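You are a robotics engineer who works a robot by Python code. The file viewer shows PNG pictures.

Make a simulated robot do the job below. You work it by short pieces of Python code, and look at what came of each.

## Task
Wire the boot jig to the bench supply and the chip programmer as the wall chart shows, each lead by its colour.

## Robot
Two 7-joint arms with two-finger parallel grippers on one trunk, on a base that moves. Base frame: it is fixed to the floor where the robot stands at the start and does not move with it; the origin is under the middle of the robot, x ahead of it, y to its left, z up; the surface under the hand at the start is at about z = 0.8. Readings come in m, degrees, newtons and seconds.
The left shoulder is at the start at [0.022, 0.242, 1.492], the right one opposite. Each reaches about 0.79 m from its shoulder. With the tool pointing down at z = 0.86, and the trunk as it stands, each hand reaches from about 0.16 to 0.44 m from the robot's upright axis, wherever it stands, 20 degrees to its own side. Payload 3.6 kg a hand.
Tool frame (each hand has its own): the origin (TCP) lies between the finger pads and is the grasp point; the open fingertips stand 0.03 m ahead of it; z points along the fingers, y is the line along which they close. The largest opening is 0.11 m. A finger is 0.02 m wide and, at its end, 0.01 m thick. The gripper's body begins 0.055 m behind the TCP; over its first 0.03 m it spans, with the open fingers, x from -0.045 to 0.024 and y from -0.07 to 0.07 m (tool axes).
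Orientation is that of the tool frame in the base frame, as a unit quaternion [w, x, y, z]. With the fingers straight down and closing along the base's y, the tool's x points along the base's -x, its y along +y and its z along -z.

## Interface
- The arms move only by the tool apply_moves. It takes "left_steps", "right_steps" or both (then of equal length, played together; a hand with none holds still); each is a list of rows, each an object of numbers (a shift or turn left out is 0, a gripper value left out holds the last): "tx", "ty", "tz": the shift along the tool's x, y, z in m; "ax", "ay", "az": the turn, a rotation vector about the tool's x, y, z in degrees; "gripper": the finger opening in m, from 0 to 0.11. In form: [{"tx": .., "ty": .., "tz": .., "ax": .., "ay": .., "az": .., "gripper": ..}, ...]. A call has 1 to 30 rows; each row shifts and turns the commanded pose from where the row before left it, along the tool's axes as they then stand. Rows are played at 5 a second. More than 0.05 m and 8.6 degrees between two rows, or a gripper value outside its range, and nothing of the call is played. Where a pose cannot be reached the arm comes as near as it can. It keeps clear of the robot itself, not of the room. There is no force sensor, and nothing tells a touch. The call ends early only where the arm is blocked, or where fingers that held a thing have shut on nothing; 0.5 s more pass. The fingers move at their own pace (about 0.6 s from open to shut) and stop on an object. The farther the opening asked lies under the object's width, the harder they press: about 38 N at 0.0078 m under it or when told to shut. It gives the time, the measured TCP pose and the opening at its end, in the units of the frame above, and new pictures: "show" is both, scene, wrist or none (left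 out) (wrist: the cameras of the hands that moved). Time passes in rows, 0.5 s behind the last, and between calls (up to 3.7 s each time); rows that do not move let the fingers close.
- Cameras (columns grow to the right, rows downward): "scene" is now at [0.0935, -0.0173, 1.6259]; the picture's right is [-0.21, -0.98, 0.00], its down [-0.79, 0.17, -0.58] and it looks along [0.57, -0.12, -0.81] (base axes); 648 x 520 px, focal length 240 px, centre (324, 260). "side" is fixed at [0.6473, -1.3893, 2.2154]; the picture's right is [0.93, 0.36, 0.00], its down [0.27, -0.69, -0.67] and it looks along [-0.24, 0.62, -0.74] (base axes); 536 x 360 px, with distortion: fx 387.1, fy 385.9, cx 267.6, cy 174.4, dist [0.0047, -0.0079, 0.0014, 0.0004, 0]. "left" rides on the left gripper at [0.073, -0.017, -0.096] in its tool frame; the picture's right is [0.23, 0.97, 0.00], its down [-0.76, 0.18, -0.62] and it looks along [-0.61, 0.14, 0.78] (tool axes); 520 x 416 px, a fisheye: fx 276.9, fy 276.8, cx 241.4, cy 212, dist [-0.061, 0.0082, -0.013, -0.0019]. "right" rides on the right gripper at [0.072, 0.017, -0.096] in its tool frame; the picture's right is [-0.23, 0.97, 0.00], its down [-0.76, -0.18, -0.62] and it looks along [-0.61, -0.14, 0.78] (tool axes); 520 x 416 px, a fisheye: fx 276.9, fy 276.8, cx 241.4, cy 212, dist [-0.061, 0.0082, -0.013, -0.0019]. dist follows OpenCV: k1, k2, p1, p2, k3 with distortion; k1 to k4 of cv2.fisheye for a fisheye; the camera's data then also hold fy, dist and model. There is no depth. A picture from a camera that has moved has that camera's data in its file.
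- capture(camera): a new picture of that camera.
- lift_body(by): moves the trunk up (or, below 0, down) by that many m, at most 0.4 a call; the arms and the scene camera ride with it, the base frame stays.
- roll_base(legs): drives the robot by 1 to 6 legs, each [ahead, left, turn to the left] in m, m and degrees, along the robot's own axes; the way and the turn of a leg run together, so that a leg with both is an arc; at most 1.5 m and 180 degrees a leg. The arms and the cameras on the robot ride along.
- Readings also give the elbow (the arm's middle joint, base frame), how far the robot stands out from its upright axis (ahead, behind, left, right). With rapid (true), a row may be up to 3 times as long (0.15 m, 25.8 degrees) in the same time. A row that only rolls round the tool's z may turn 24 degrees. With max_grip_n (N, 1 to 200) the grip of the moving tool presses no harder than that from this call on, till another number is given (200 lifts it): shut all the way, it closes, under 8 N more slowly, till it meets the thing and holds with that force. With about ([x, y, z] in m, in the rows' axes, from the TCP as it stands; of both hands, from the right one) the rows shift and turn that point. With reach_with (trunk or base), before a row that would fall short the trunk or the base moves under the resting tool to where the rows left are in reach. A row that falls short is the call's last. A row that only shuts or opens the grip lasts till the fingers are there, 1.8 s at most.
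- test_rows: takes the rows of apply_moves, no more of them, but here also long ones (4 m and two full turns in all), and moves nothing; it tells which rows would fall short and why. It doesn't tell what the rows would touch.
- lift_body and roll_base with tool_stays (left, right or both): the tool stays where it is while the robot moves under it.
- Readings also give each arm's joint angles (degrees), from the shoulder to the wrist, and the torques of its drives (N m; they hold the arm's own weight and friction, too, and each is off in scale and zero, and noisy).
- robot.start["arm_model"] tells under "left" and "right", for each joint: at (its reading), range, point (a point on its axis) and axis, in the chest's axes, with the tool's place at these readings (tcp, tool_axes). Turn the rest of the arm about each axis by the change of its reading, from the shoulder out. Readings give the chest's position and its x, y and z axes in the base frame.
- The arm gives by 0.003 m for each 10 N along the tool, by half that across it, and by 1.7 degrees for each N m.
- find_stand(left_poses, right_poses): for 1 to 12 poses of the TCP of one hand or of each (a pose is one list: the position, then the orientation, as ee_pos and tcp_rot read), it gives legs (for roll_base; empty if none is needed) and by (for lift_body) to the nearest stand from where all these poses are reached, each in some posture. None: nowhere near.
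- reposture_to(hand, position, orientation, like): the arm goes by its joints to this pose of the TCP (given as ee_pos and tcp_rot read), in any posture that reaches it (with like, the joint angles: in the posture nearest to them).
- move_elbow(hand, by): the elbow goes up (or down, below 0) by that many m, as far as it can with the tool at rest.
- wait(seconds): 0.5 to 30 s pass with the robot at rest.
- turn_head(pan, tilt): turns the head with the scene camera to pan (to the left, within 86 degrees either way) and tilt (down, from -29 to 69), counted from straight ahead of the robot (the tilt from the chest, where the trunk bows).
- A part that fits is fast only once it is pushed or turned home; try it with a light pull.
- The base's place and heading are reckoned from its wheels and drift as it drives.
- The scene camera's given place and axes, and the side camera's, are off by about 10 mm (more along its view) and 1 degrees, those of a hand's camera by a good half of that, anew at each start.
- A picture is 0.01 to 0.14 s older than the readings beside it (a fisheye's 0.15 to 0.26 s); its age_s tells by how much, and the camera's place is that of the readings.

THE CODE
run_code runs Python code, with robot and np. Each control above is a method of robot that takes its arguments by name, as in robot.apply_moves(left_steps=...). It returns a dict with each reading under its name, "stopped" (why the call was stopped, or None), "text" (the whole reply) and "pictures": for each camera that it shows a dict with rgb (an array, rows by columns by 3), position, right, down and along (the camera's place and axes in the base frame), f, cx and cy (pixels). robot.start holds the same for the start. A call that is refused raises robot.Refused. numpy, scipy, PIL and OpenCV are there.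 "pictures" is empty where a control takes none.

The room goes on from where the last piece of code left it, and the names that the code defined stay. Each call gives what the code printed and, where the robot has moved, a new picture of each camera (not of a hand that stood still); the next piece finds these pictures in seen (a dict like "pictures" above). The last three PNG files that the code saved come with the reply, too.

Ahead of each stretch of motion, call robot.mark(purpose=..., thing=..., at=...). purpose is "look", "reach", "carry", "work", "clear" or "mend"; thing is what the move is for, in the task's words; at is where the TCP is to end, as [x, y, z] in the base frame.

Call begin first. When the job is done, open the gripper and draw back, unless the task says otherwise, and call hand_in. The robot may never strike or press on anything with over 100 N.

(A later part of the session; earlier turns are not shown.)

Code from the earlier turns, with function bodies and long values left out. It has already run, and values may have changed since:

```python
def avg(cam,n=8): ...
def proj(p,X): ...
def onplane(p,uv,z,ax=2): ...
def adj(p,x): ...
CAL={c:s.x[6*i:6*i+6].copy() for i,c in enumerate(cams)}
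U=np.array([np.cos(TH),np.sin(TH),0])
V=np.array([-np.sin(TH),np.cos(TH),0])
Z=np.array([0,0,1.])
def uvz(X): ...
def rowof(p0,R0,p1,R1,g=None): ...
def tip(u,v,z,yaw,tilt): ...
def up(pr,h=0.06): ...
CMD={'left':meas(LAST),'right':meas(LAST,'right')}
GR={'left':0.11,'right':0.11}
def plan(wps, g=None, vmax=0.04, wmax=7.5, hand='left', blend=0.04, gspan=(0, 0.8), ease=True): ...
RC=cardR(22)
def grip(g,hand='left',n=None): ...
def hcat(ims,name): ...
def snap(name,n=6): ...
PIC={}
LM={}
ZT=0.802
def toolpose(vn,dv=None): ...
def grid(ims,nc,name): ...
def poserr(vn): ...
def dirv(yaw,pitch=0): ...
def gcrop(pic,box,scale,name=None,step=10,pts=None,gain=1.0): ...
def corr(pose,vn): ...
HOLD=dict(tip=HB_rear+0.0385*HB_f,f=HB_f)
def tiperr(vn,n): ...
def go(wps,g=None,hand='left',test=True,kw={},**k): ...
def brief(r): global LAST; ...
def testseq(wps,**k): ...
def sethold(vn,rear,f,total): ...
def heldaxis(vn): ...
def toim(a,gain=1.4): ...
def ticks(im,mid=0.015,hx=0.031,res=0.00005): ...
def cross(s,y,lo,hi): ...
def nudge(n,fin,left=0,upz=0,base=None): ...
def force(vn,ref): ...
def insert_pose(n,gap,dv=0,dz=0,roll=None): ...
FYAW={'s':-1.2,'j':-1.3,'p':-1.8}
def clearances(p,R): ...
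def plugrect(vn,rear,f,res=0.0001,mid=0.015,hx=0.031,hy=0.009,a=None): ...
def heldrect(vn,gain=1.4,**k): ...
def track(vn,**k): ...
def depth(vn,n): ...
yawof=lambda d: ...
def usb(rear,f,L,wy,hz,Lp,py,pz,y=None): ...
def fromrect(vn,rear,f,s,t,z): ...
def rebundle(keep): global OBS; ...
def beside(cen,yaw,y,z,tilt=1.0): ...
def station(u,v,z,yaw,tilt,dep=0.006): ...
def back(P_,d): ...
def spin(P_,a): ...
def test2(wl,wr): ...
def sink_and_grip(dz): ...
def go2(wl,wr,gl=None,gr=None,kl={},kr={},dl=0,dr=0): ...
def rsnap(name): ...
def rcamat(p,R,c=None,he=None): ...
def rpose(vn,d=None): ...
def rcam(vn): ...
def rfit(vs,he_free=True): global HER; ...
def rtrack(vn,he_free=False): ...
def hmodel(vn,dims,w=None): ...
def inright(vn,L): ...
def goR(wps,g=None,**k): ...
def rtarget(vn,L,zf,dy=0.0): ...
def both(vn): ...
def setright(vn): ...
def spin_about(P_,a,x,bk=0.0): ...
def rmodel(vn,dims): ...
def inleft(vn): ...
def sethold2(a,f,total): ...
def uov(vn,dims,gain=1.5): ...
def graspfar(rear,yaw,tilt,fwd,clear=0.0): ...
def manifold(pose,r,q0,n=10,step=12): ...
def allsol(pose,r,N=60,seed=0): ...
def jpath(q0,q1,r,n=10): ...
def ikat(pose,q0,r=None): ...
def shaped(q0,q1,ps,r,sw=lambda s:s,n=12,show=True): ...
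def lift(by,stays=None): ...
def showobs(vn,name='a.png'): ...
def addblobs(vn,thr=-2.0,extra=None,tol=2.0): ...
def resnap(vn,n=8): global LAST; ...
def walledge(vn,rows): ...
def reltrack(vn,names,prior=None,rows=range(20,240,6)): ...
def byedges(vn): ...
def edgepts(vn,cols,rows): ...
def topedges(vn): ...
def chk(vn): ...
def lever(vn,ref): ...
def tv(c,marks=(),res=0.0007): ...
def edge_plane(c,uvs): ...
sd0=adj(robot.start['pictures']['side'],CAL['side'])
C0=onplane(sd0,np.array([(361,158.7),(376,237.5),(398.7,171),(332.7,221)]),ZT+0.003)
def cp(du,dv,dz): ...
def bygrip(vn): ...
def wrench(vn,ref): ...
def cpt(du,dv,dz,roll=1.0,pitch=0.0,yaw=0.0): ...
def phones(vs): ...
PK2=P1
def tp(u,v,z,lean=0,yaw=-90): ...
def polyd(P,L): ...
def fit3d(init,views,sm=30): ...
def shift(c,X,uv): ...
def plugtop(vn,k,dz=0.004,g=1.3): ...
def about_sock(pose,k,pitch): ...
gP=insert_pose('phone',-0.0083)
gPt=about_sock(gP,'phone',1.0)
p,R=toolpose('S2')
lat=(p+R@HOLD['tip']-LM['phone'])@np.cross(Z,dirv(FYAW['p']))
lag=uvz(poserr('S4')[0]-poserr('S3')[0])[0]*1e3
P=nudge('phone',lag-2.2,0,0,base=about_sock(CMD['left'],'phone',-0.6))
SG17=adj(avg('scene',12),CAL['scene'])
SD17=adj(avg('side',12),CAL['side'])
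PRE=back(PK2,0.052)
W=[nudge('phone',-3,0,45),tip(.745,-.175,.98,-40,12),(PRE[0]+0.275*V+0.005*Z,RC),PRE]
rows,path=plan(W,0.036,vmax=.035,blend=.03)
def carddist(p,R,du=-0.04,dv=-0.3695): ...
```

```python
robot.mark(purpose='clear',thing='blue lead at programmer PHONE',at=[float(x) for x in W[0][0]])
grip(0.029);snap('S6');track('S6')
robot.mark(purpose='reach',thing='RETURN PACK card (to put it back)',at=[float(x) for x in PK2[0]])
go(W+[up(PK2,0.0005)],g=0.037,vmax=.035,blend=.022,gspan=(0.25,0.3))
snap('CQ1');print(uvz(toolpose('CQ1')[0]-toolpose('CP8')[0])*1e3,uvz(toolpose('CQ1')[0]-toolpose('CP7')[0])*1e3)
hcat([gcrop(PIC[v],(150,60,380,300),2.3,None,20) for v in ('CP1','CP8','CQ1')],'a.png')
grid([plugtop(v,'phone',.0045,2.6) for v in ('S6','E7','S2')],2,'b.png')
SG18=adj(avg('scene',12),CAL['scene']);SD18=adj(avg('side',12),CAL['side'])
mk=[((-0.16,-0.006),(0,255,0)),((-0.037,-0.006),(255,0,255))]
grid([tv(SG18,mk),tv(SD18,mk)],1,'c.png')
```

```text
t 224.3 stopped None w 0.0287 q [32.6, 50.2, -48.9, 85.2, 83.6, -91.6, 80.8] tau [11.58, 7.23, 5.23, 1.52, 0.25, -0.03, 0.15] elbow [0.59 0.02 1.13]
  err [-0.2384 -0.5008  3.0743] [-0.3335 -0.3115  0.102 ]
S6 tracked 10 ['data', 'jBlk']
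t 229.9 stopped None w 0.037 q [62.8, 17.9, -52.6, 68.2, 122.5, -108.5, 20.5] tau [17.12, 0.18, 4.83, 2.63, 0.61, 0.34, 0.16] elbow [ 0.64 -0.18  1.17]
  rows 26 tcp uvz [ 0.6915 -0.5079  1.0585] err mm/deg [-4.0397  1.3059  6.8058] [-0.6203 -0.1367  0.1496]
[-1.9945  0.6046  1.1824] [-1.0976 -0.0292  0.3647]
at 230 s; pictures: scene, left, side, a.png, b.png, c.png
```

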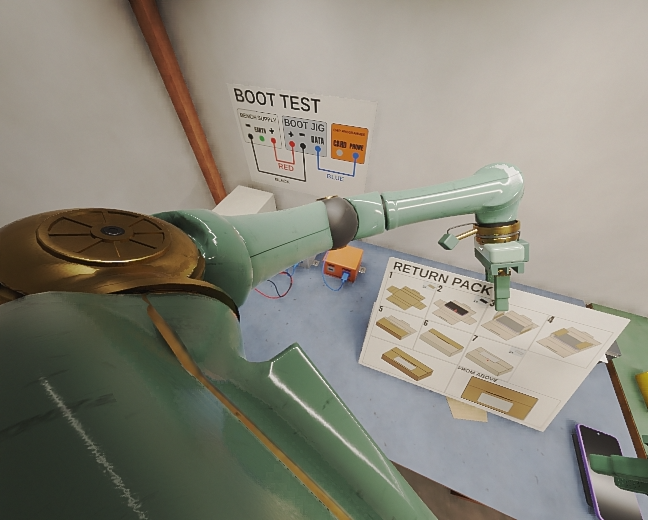

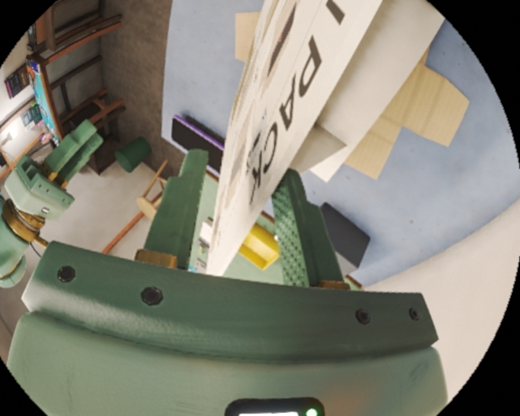

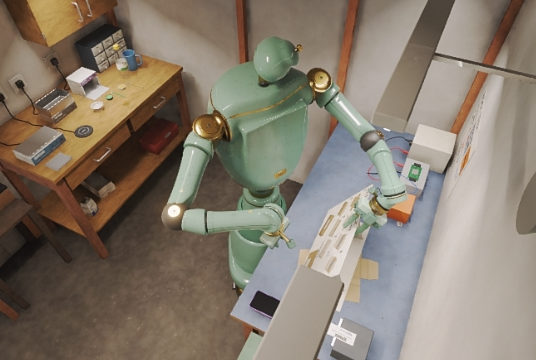

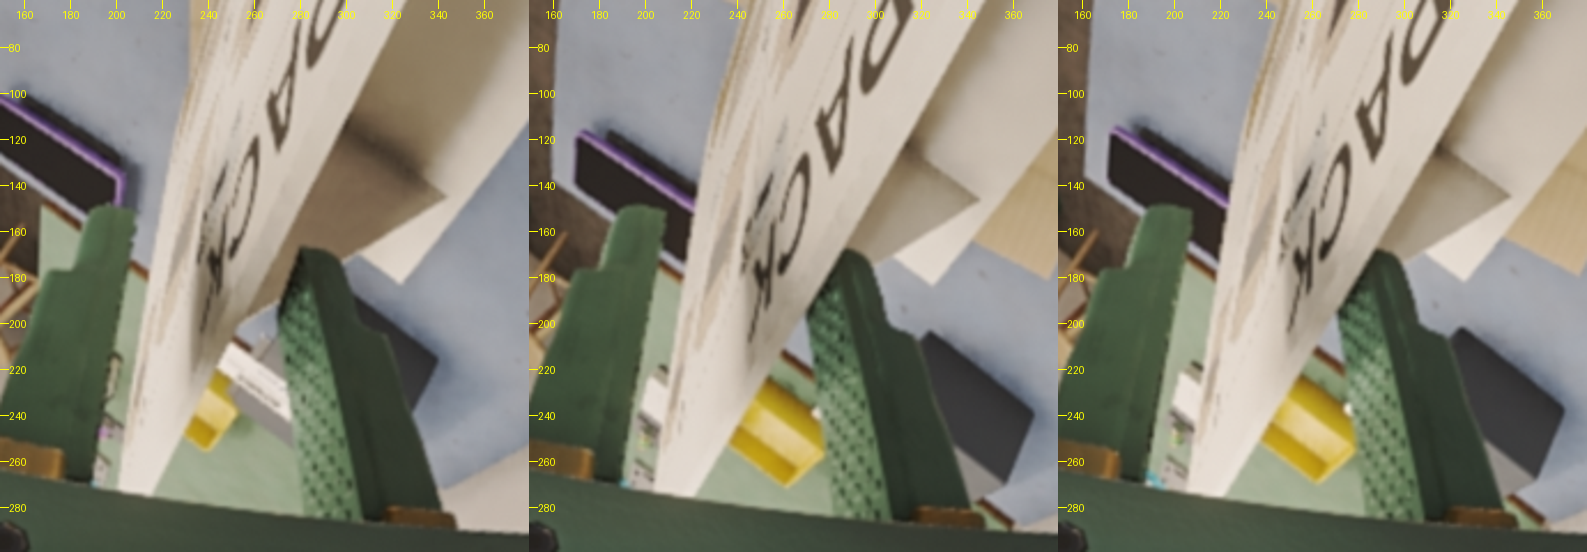

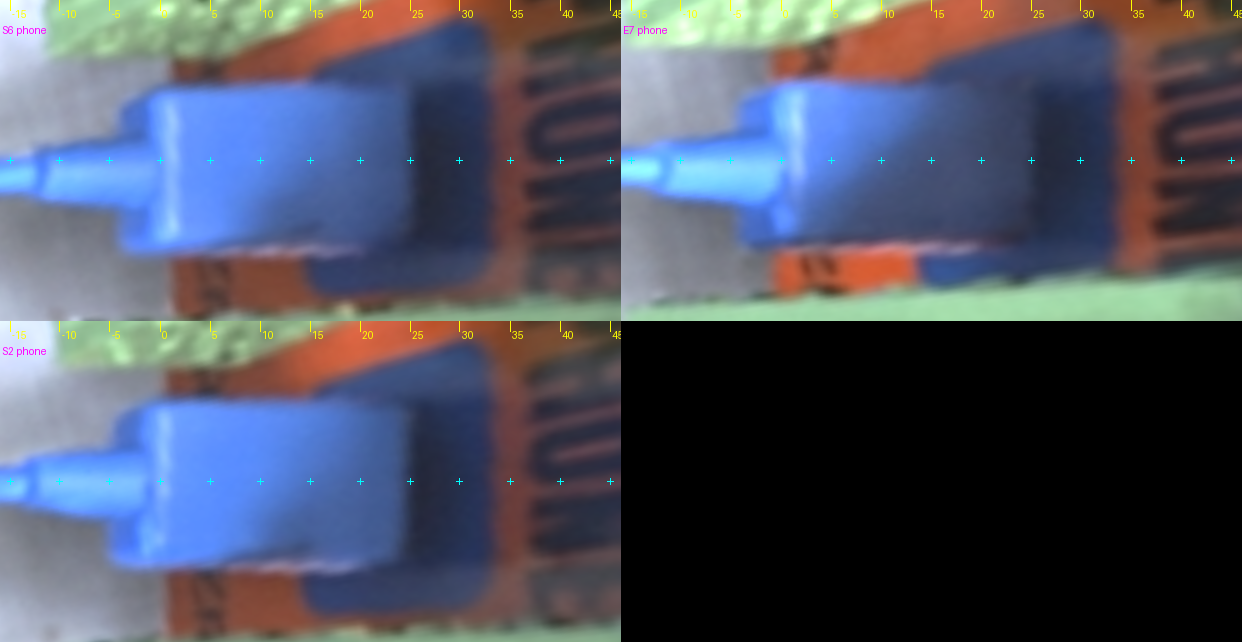

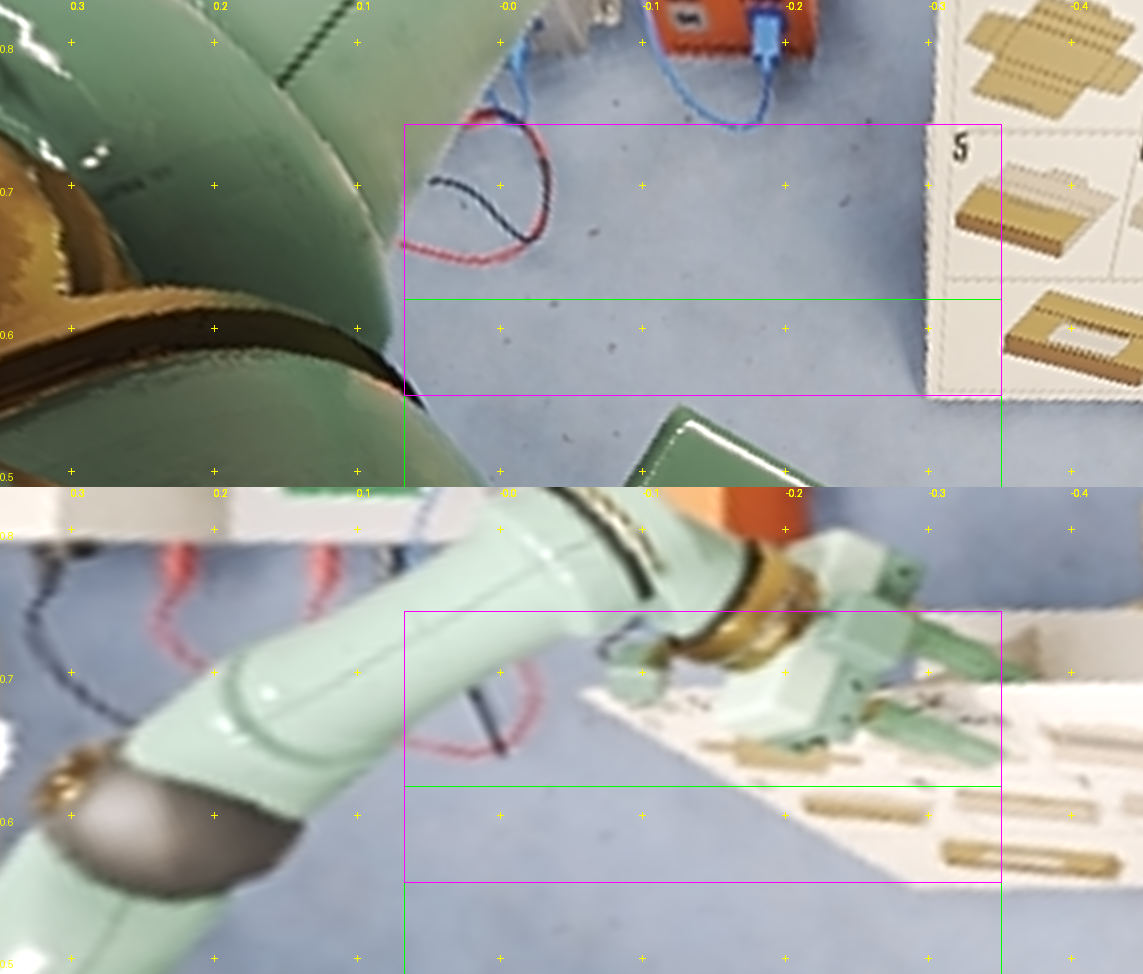

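```python
P1=(CMD['left'][0]+0.004*RC[:,1],RC)
r=robot.apply_moves(left_steps=[rowof(*CMD['left'],*P1,0.025),{'gripper':0.0}]);CMD['left']=P1;GR['left']=0.0;brief(r)
snap('CQ2')
assert 0.001<r['left_width']<0.006
W=[cp(-0.047,-0.370,0.022),cp(-0.155,-0.19,0.024),cp(-0.158,-0.03,0.014),cp(-0.155,-0.006,0.005)]
robot.mark(purpose='carry',thing='RETURN PACK card back to its place',at=[float(x) for x in cp(-0.038,-0.006,0.0)[0]])
go(W,vmax=.024,blend=.02)
snap('CQ3',8);track('CQ3')
SG19=adj(avg('scene',12),CAL['scene']);SD19=adj(avg('side',12),CAL['side'])
hcat([gcrop(PIC[v],(200,0,460,220),2.3,None,20) for v in ('CP2','CP3','CQ3')],'a.png')
gcrop(SD19,(280,125,430,245),8,'b.png',10);print(uvz(bygrip('CQ3')-C0))
```

```text
t 230.6 stopped None w 0.0026 q [63.1, 17.6, -52.4, 66.7, 122.6, -108.7, 19.6] tau [16.55, 0.5, 4.05, 2.36, 0.38, 0.2, 0.19] elbow [ 0.64 -0.18  1.17]
t 235.2 stopped None w 0.0026 q [15.2, 99.3, -39.3, 128.3, 140.7, -69.9, -19.3] tau [7.03, 9.62, 4.81, -0.68, 1.05, 0.14, 0.21] elbow [0.54 0.15 1.35]
  rows 20 tcp uvz [ 0.581  -0.143   1.0609] err mm/deg [-4.5118  0.2033  5.7058] [ 0.0425 -0.404  -0.3083]
CQ3 tracked 4 []
[[-0.1502 -0.0017  0.0058]
 [-0.1513 -0.0022  0.004 ]
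 [-0.1502 -0.0022  0.0069]
 [-0.1513 -0.0017  0.003 ]]
at 235 s; pictures: scene, left, side, a.png, b.png
```

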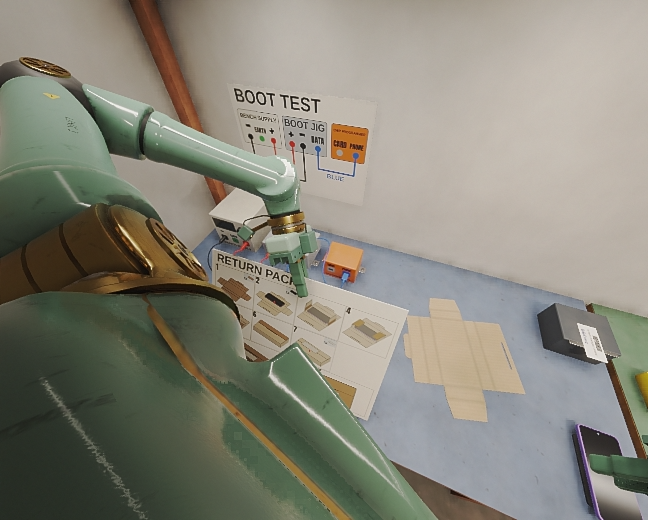

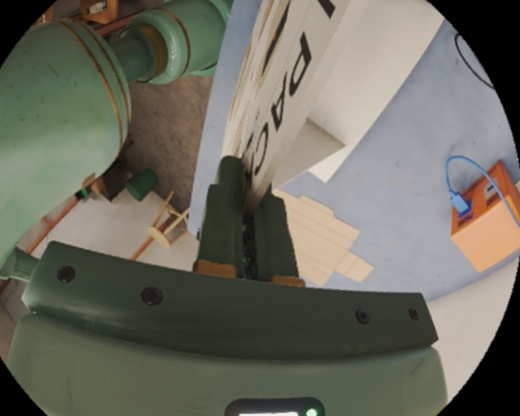

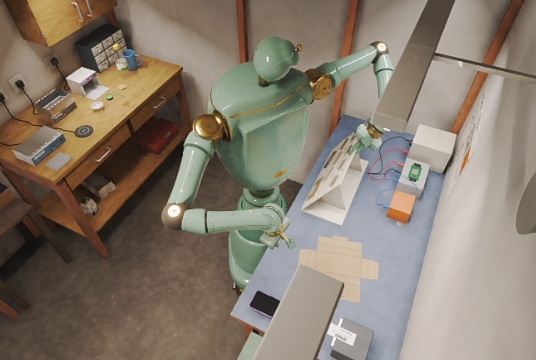

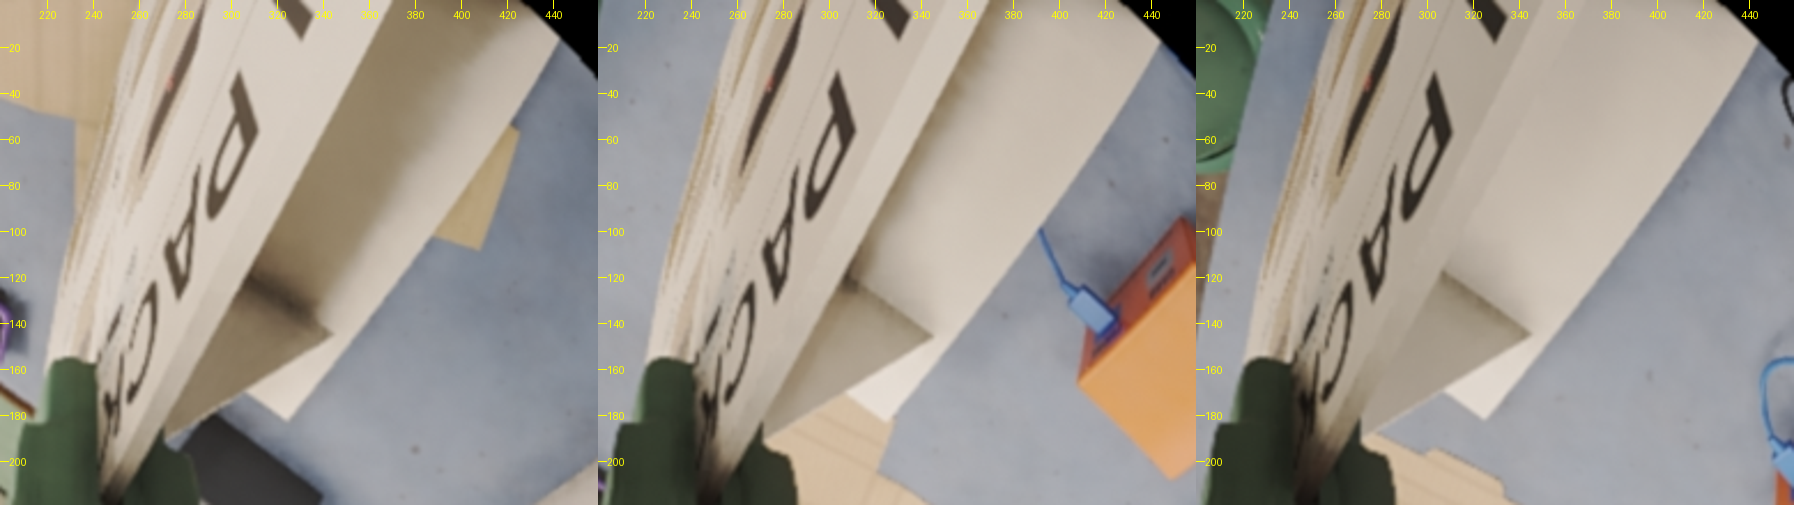

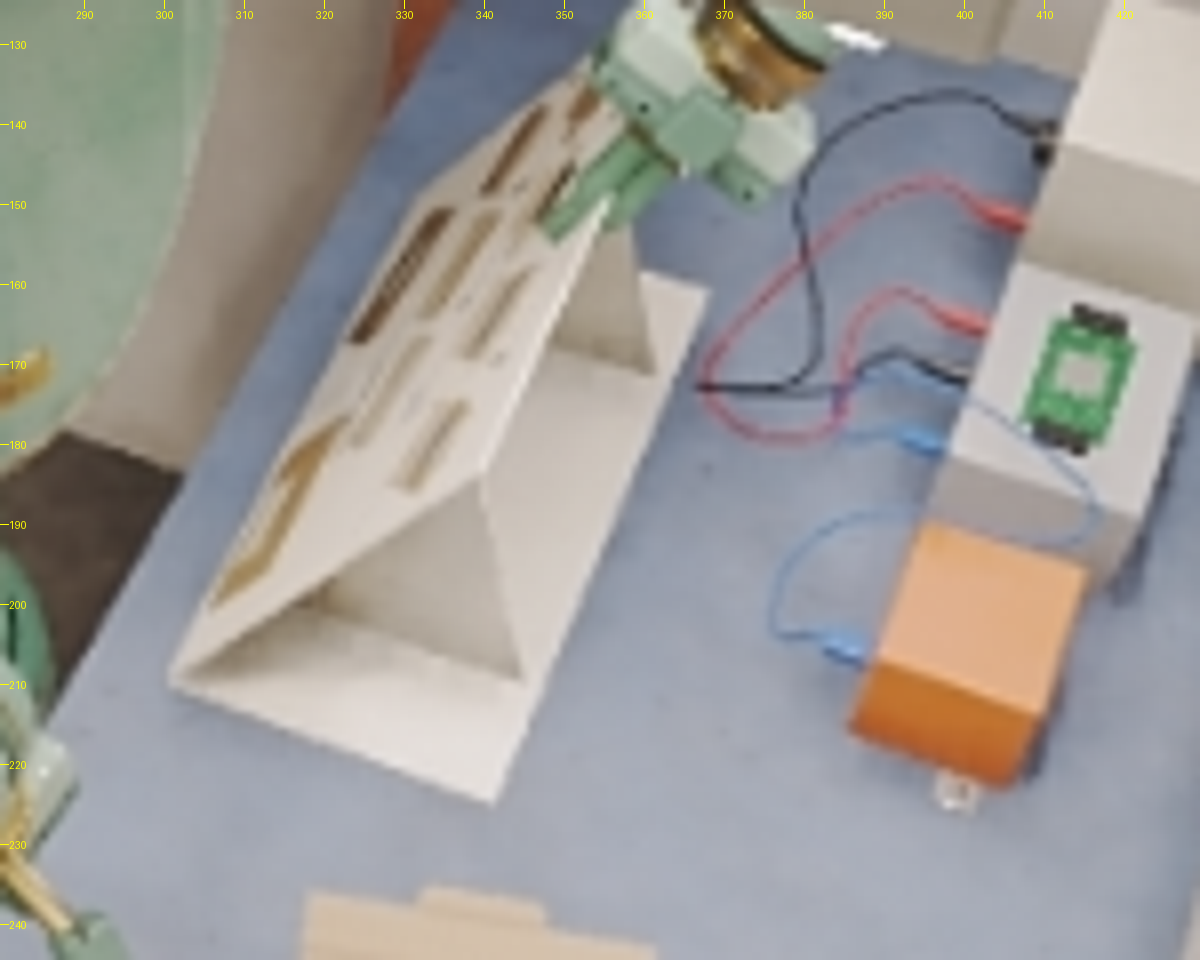

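```python
W=[cpt(-0.148,-0.006,0.0018,-0.6,0.8),cpt(-0.105,-0.006,0.0018,-0.6,0.8)]
go(W,vmax=.011,blend=.003)
snap('CQ4',8);track('CQ4');print(uvz(bygrip('CQ4')-C0))
SD20=adj(avg('side',12),CAL['side'])
hcat([gcrop(x,(345,140,415,220),10,None,10) for x in (SD19,SD20)],'b.png')
gcrop(PIC['CQ4'],(360,0,520,230),4,'a.png',20)
```

```text
t 237.0 stopped None w 0.0026 q [16.8, 89.9, -33.9, 115.0, 145.7, -85.8, -15.7] tau [6.94, 10.79, 5.65, -0.75, 0.48, 0.27, 0.03] elbow [0.55 0.15 1.3 ]
  rows 7 tcp uvz [ 0.6371 -0.1374  1.0557] err mm/deg [-2.0412  3.1469  4.4706] [-0.2814 -0.0539 -0.1282]
CQ4 tracked 5 []
[[-0.1017 -0.0007  0.0015]
 [-0.103  -0.0013  0.0007]
 [-0.1018 -0.0013 -0.0016]
 [-0.103  -0.0007  0.0038]]
at 237 s; pictures: scene, left, side, b.png, a.png
```

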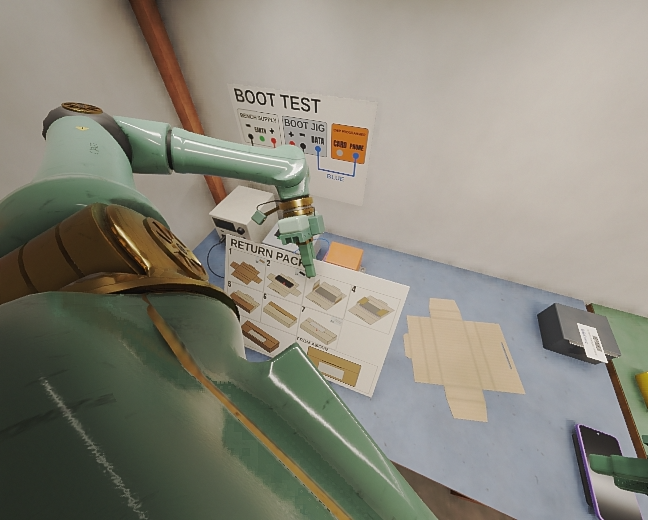

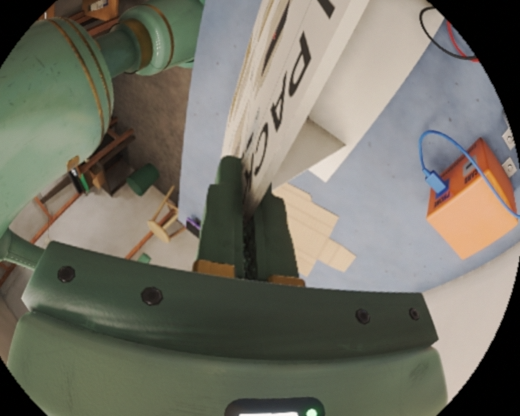

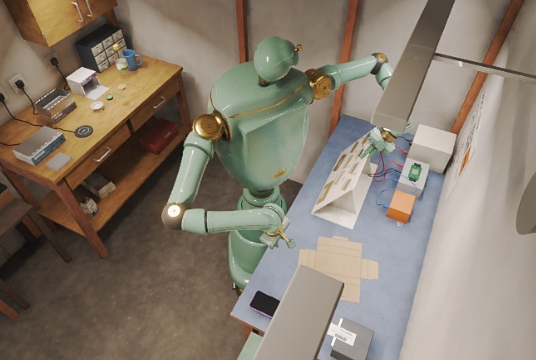

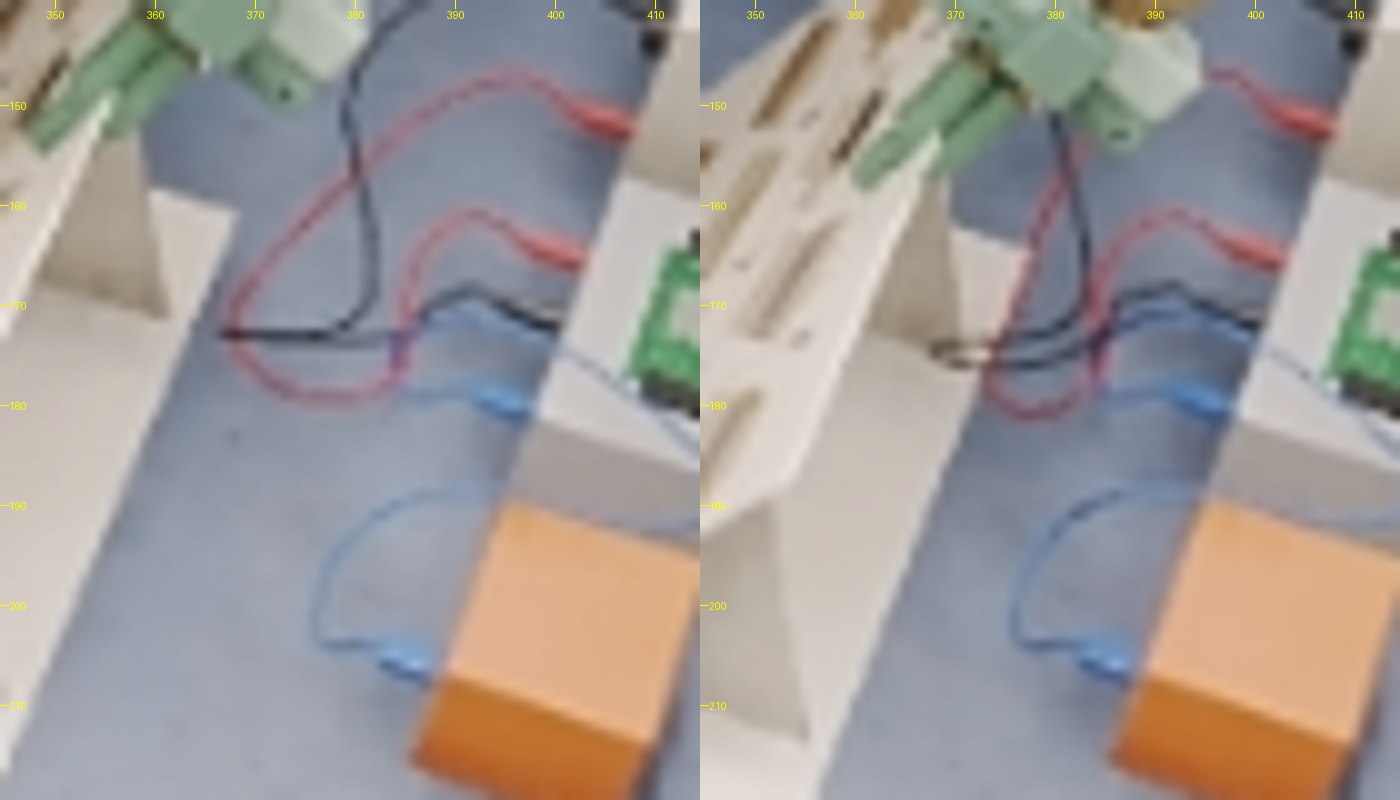

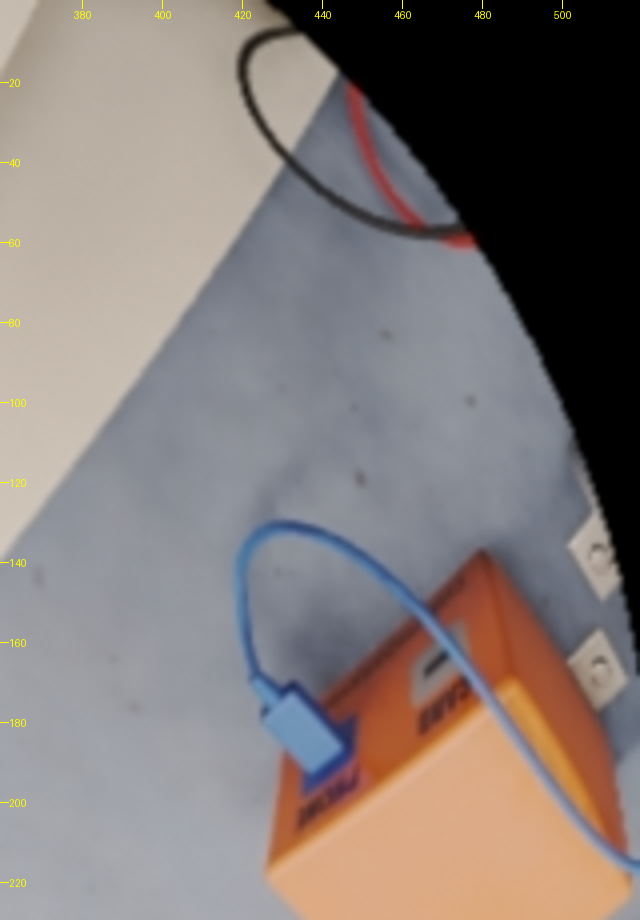

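```python
go([cpt(-0.064,-0.006,0.0025,-0.45,0.7)],vmax=.011)
snap('CQ5',8);track('CQ5');print(uvz(bygrip('CQ5')-C0))
SD21=adj(avg('side',12),CAL['side'])
hcat([gcrop(x,(345,140,415,220),10,None,10) for x in (SD20,SD21)],'b.png')
gcrop(PIC['CQ5'],(360,0,520,230),4,'a.png',20)
```

```text
t 238.6 stopped None w 0.0026 q [22.5, 81.5, -32.2, 105.6, 146.9, -99.0, -9.5] tau [9.02, 10.57, 6.86, -0.71, 0.91, 0.24, 0.18] elbow [0.56 0.13 1.26]
  rows 6 tcp uvz [ 0.6772 -0.1389  1.0553] err mm/deg [-2.4247  2.3378  3.2679] [-0.1865 -0.0641  0.0853]
CQ5 tracked 4 []
[[-0.0617 -0.0031  0.0012]
 [-0.0606 -0.0026  0.001 ]
 [-0.0617 -0.0026 -0.0014]
 [-0.0606 -0.0031  0.0036]]
at 239 s; pictures: scene, left, side, b.png, a.png
```

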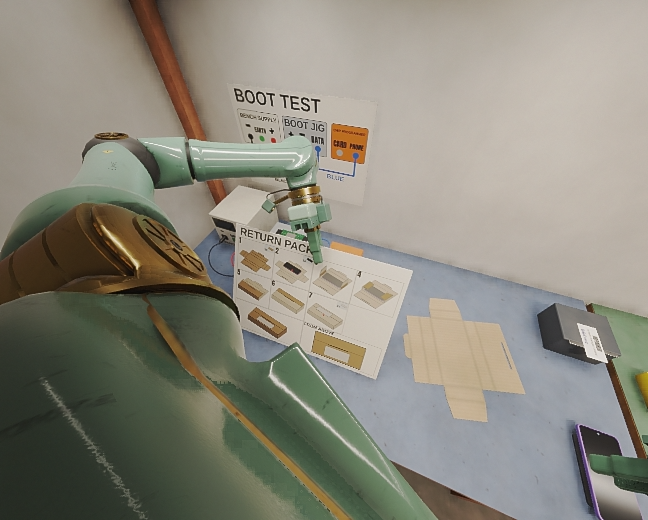

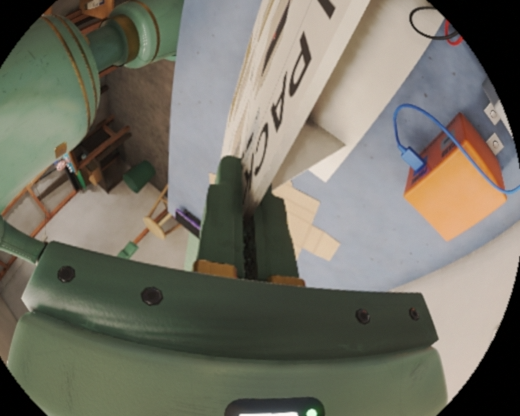

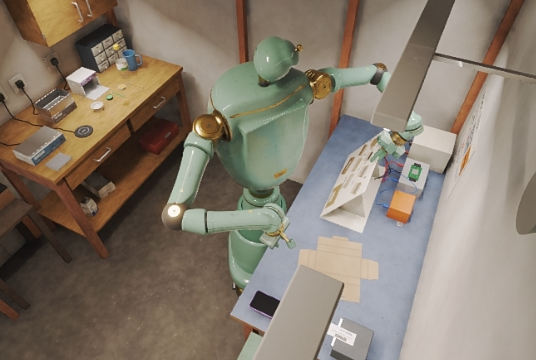

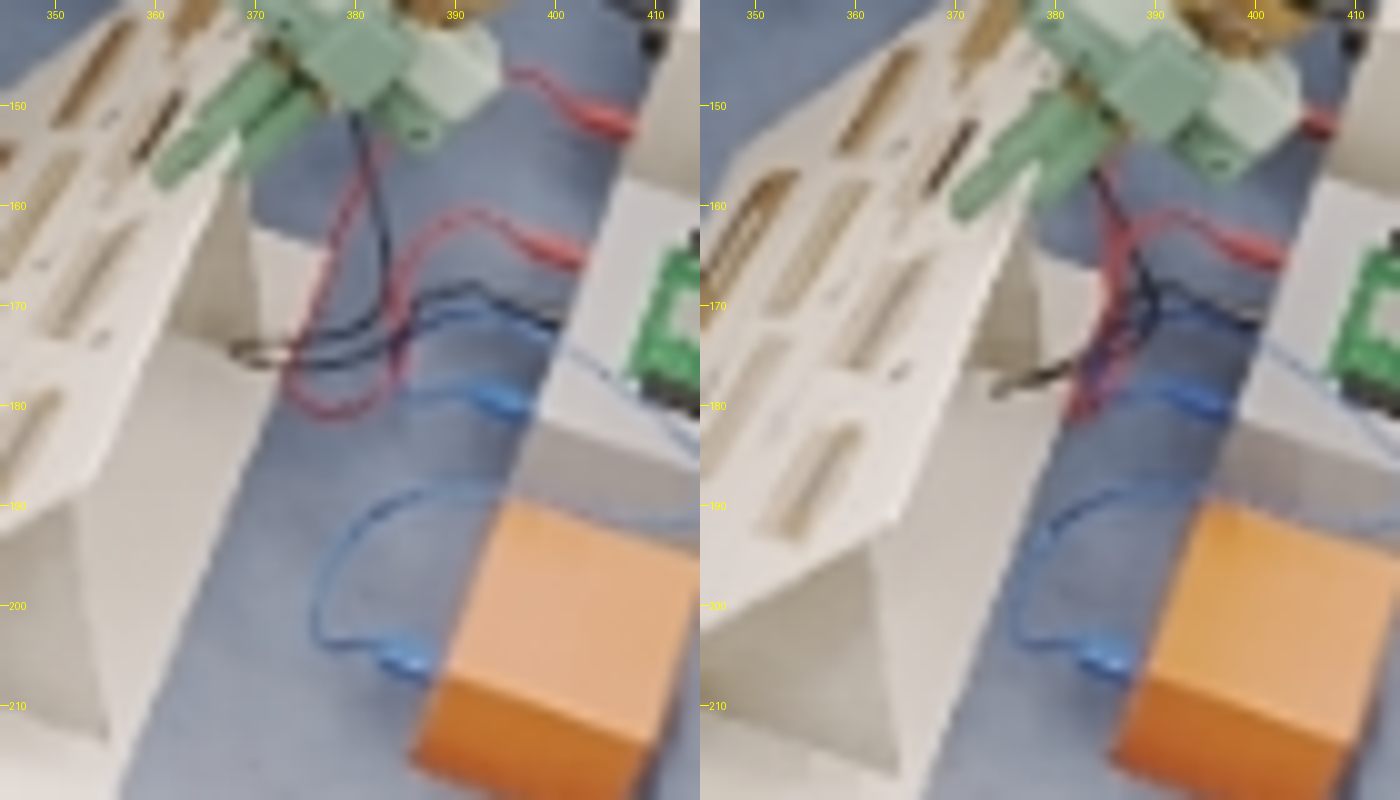

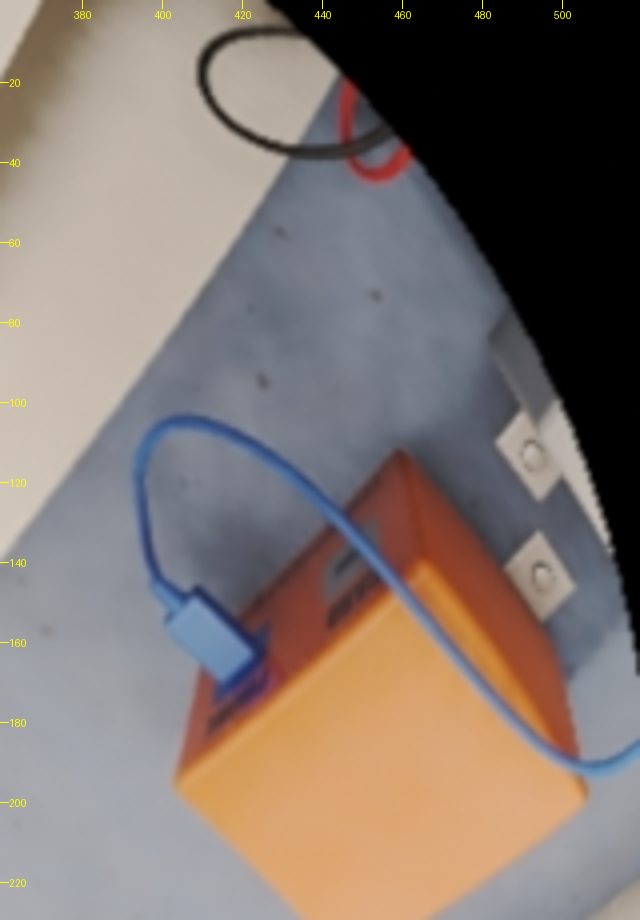

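```python
go([cpt(-0.041,-0.005,0.0025,-0.4,0.6),cpt(-0.038,-0.005,-0.0005,-0.15,0.0)],vmax=.009,blend=.002)
snap('CQ6',8);track('CQ6');print(uvz(bygrip('CQ6')-C0))
SD22=adj(avg('side',16),CAL['side'])
hcat([gcrop(x,(320,140,415,245),8,None,10) for x in (sd0,SD22)],'b.png')
gcrop(PIC['CQ6'],(360,0,520,230),4,'c.png',20)
phones(('CP4','CQ5','CQ6'))
```

```text
t 239.7 stopped None w 0.0026 q [26.9, 77.1, -32.6, 99.9, 147.3, -105.7, -7.0] tau [9.32, 9.83, 5.58, -0.41, 0.76, -0.28, 0.44] elbow [0.57 0.12 1.24]
  rows 5 tcp uvz [ 0.6994 -0.1396  1.0561] err mm/deg [-3.1715  1.9565  6.4066] [-0.6044  0.0899  0.0523]
CQ6 tracked 1 []
[[-0.0354 -0.003  -0.0005]
 [-0.0341 -0.0024  0.0007]
 [-0.0354 -0.0024 -0.0012]
 [-0.0341 -0.003   0.0014]]
at 240 s; pictures: scene, left, side, b.png, c.png, a.png
```

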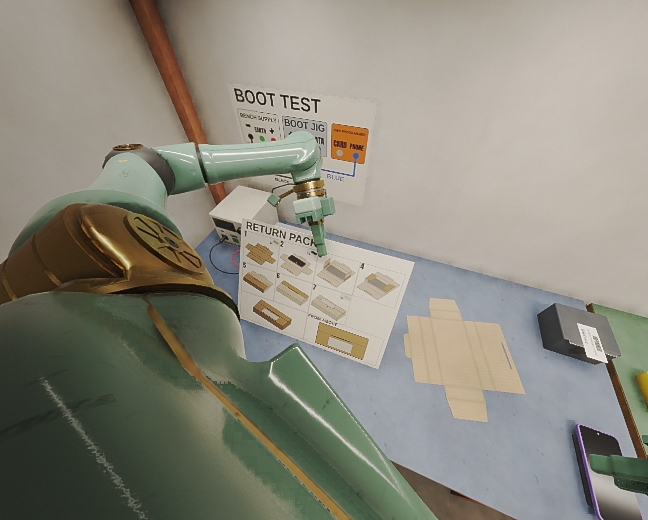

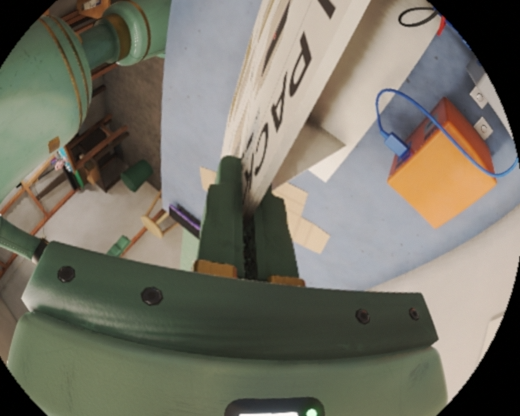

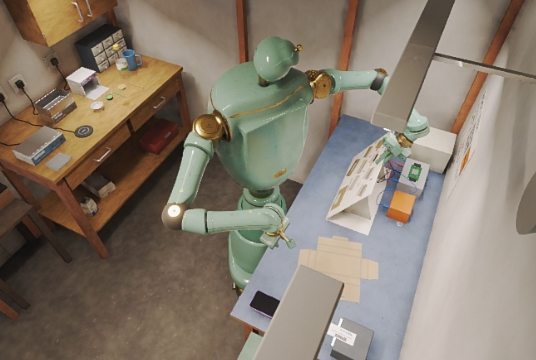

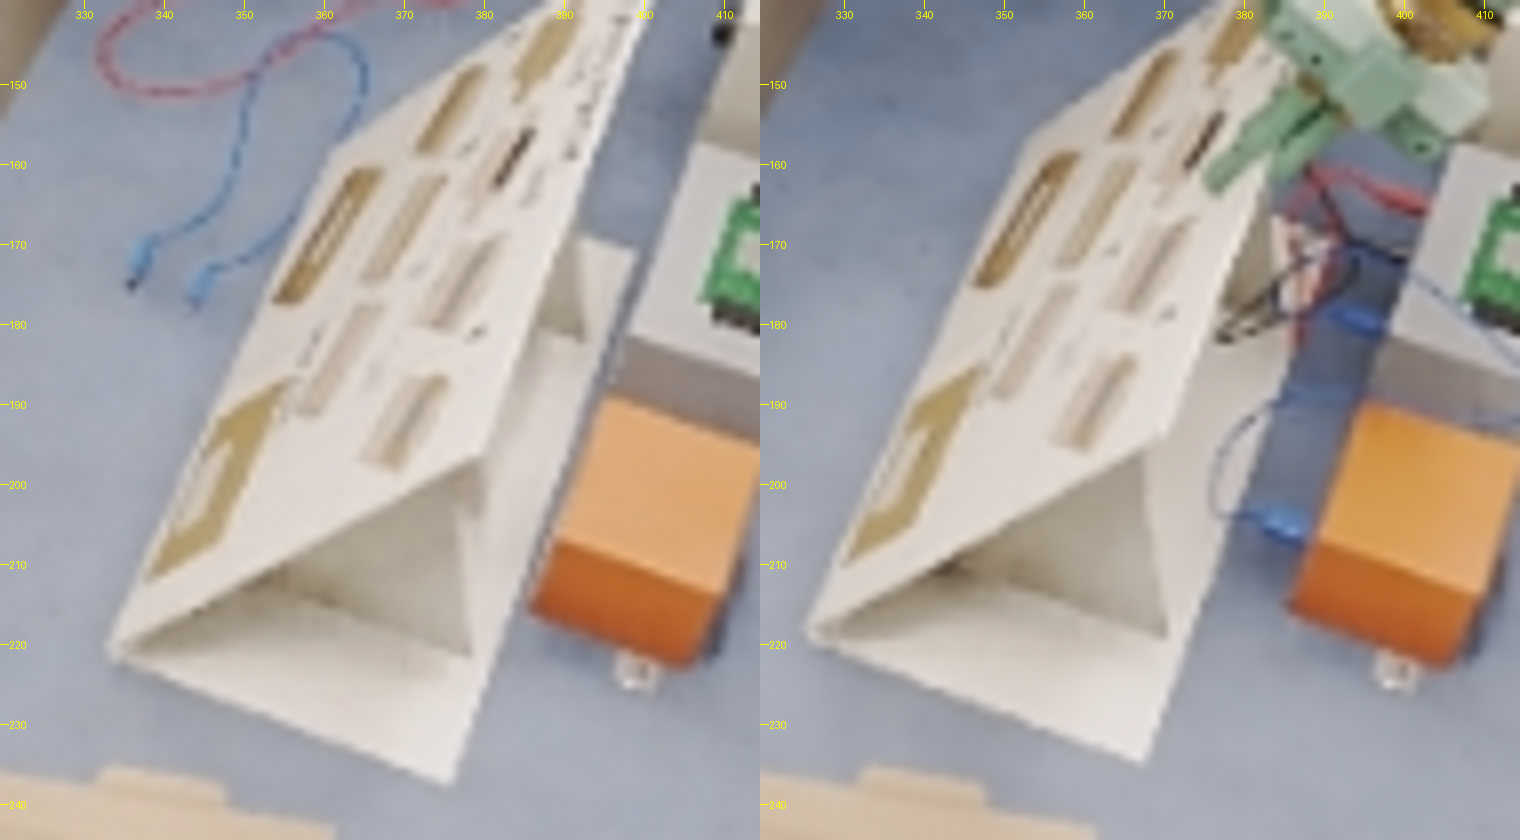

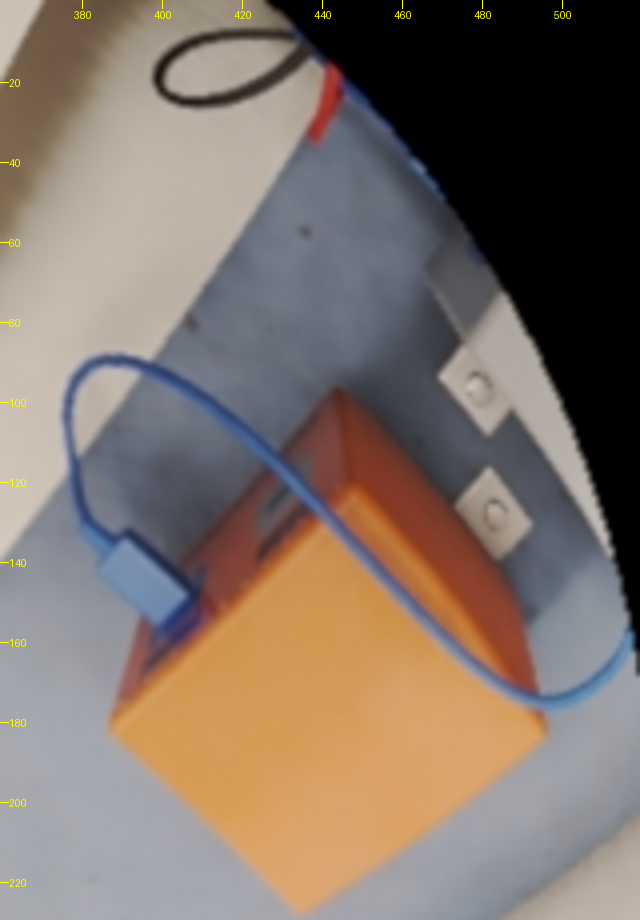

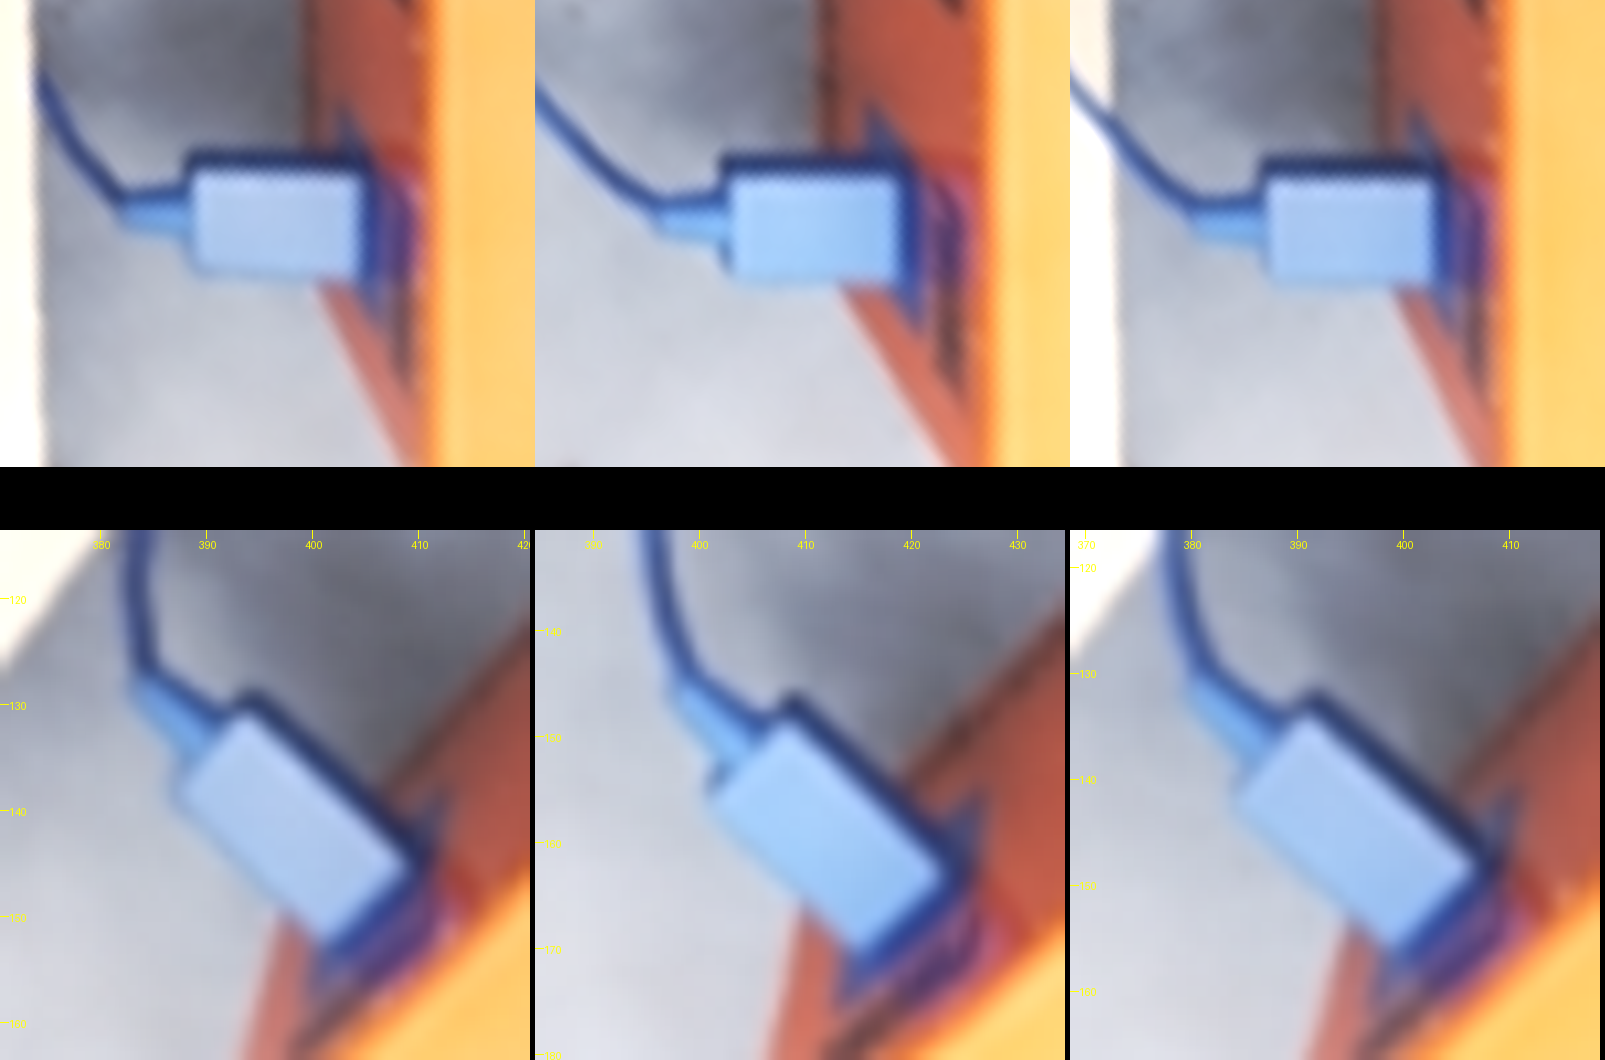

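```python
s=avg('side',16)
q=adj(s,CAL['side'])
b=(315,145,410,250)
pts=proj(q,C0-0.038*U-0.003*V)
print(pts, proj(q,C0))
hcat([gcrop(sd0,b,7,None,10,proj(q,C0),1.2),gcrop(s,b,7,None,10,pts,1.2)],'a.png')
print(onplane(q,np.array([[353,156.7],[367.3,235.2],[390,169],[324.7,218.7]]),ZT+0.003)-C0)
```

```text
[[353.5218 156.7173]
 [367.0504 234.6933]
 [390.8086 168.8943]
 [324.2937 218.3829]] [[361.0042 158.6865]
 [376.0044 237.4811]
 [398.7031 170.9857]
 [332.7058 220.9823]]
[[-0.0406 -0.0006 -0.    ]
 [-0.0366 -0.0019  0.    ]
 [-0.0417 -0.0019  0.    ]
 [-0.036  -0.0007  0.    ]]
at 240 s; pictures: a.png
```

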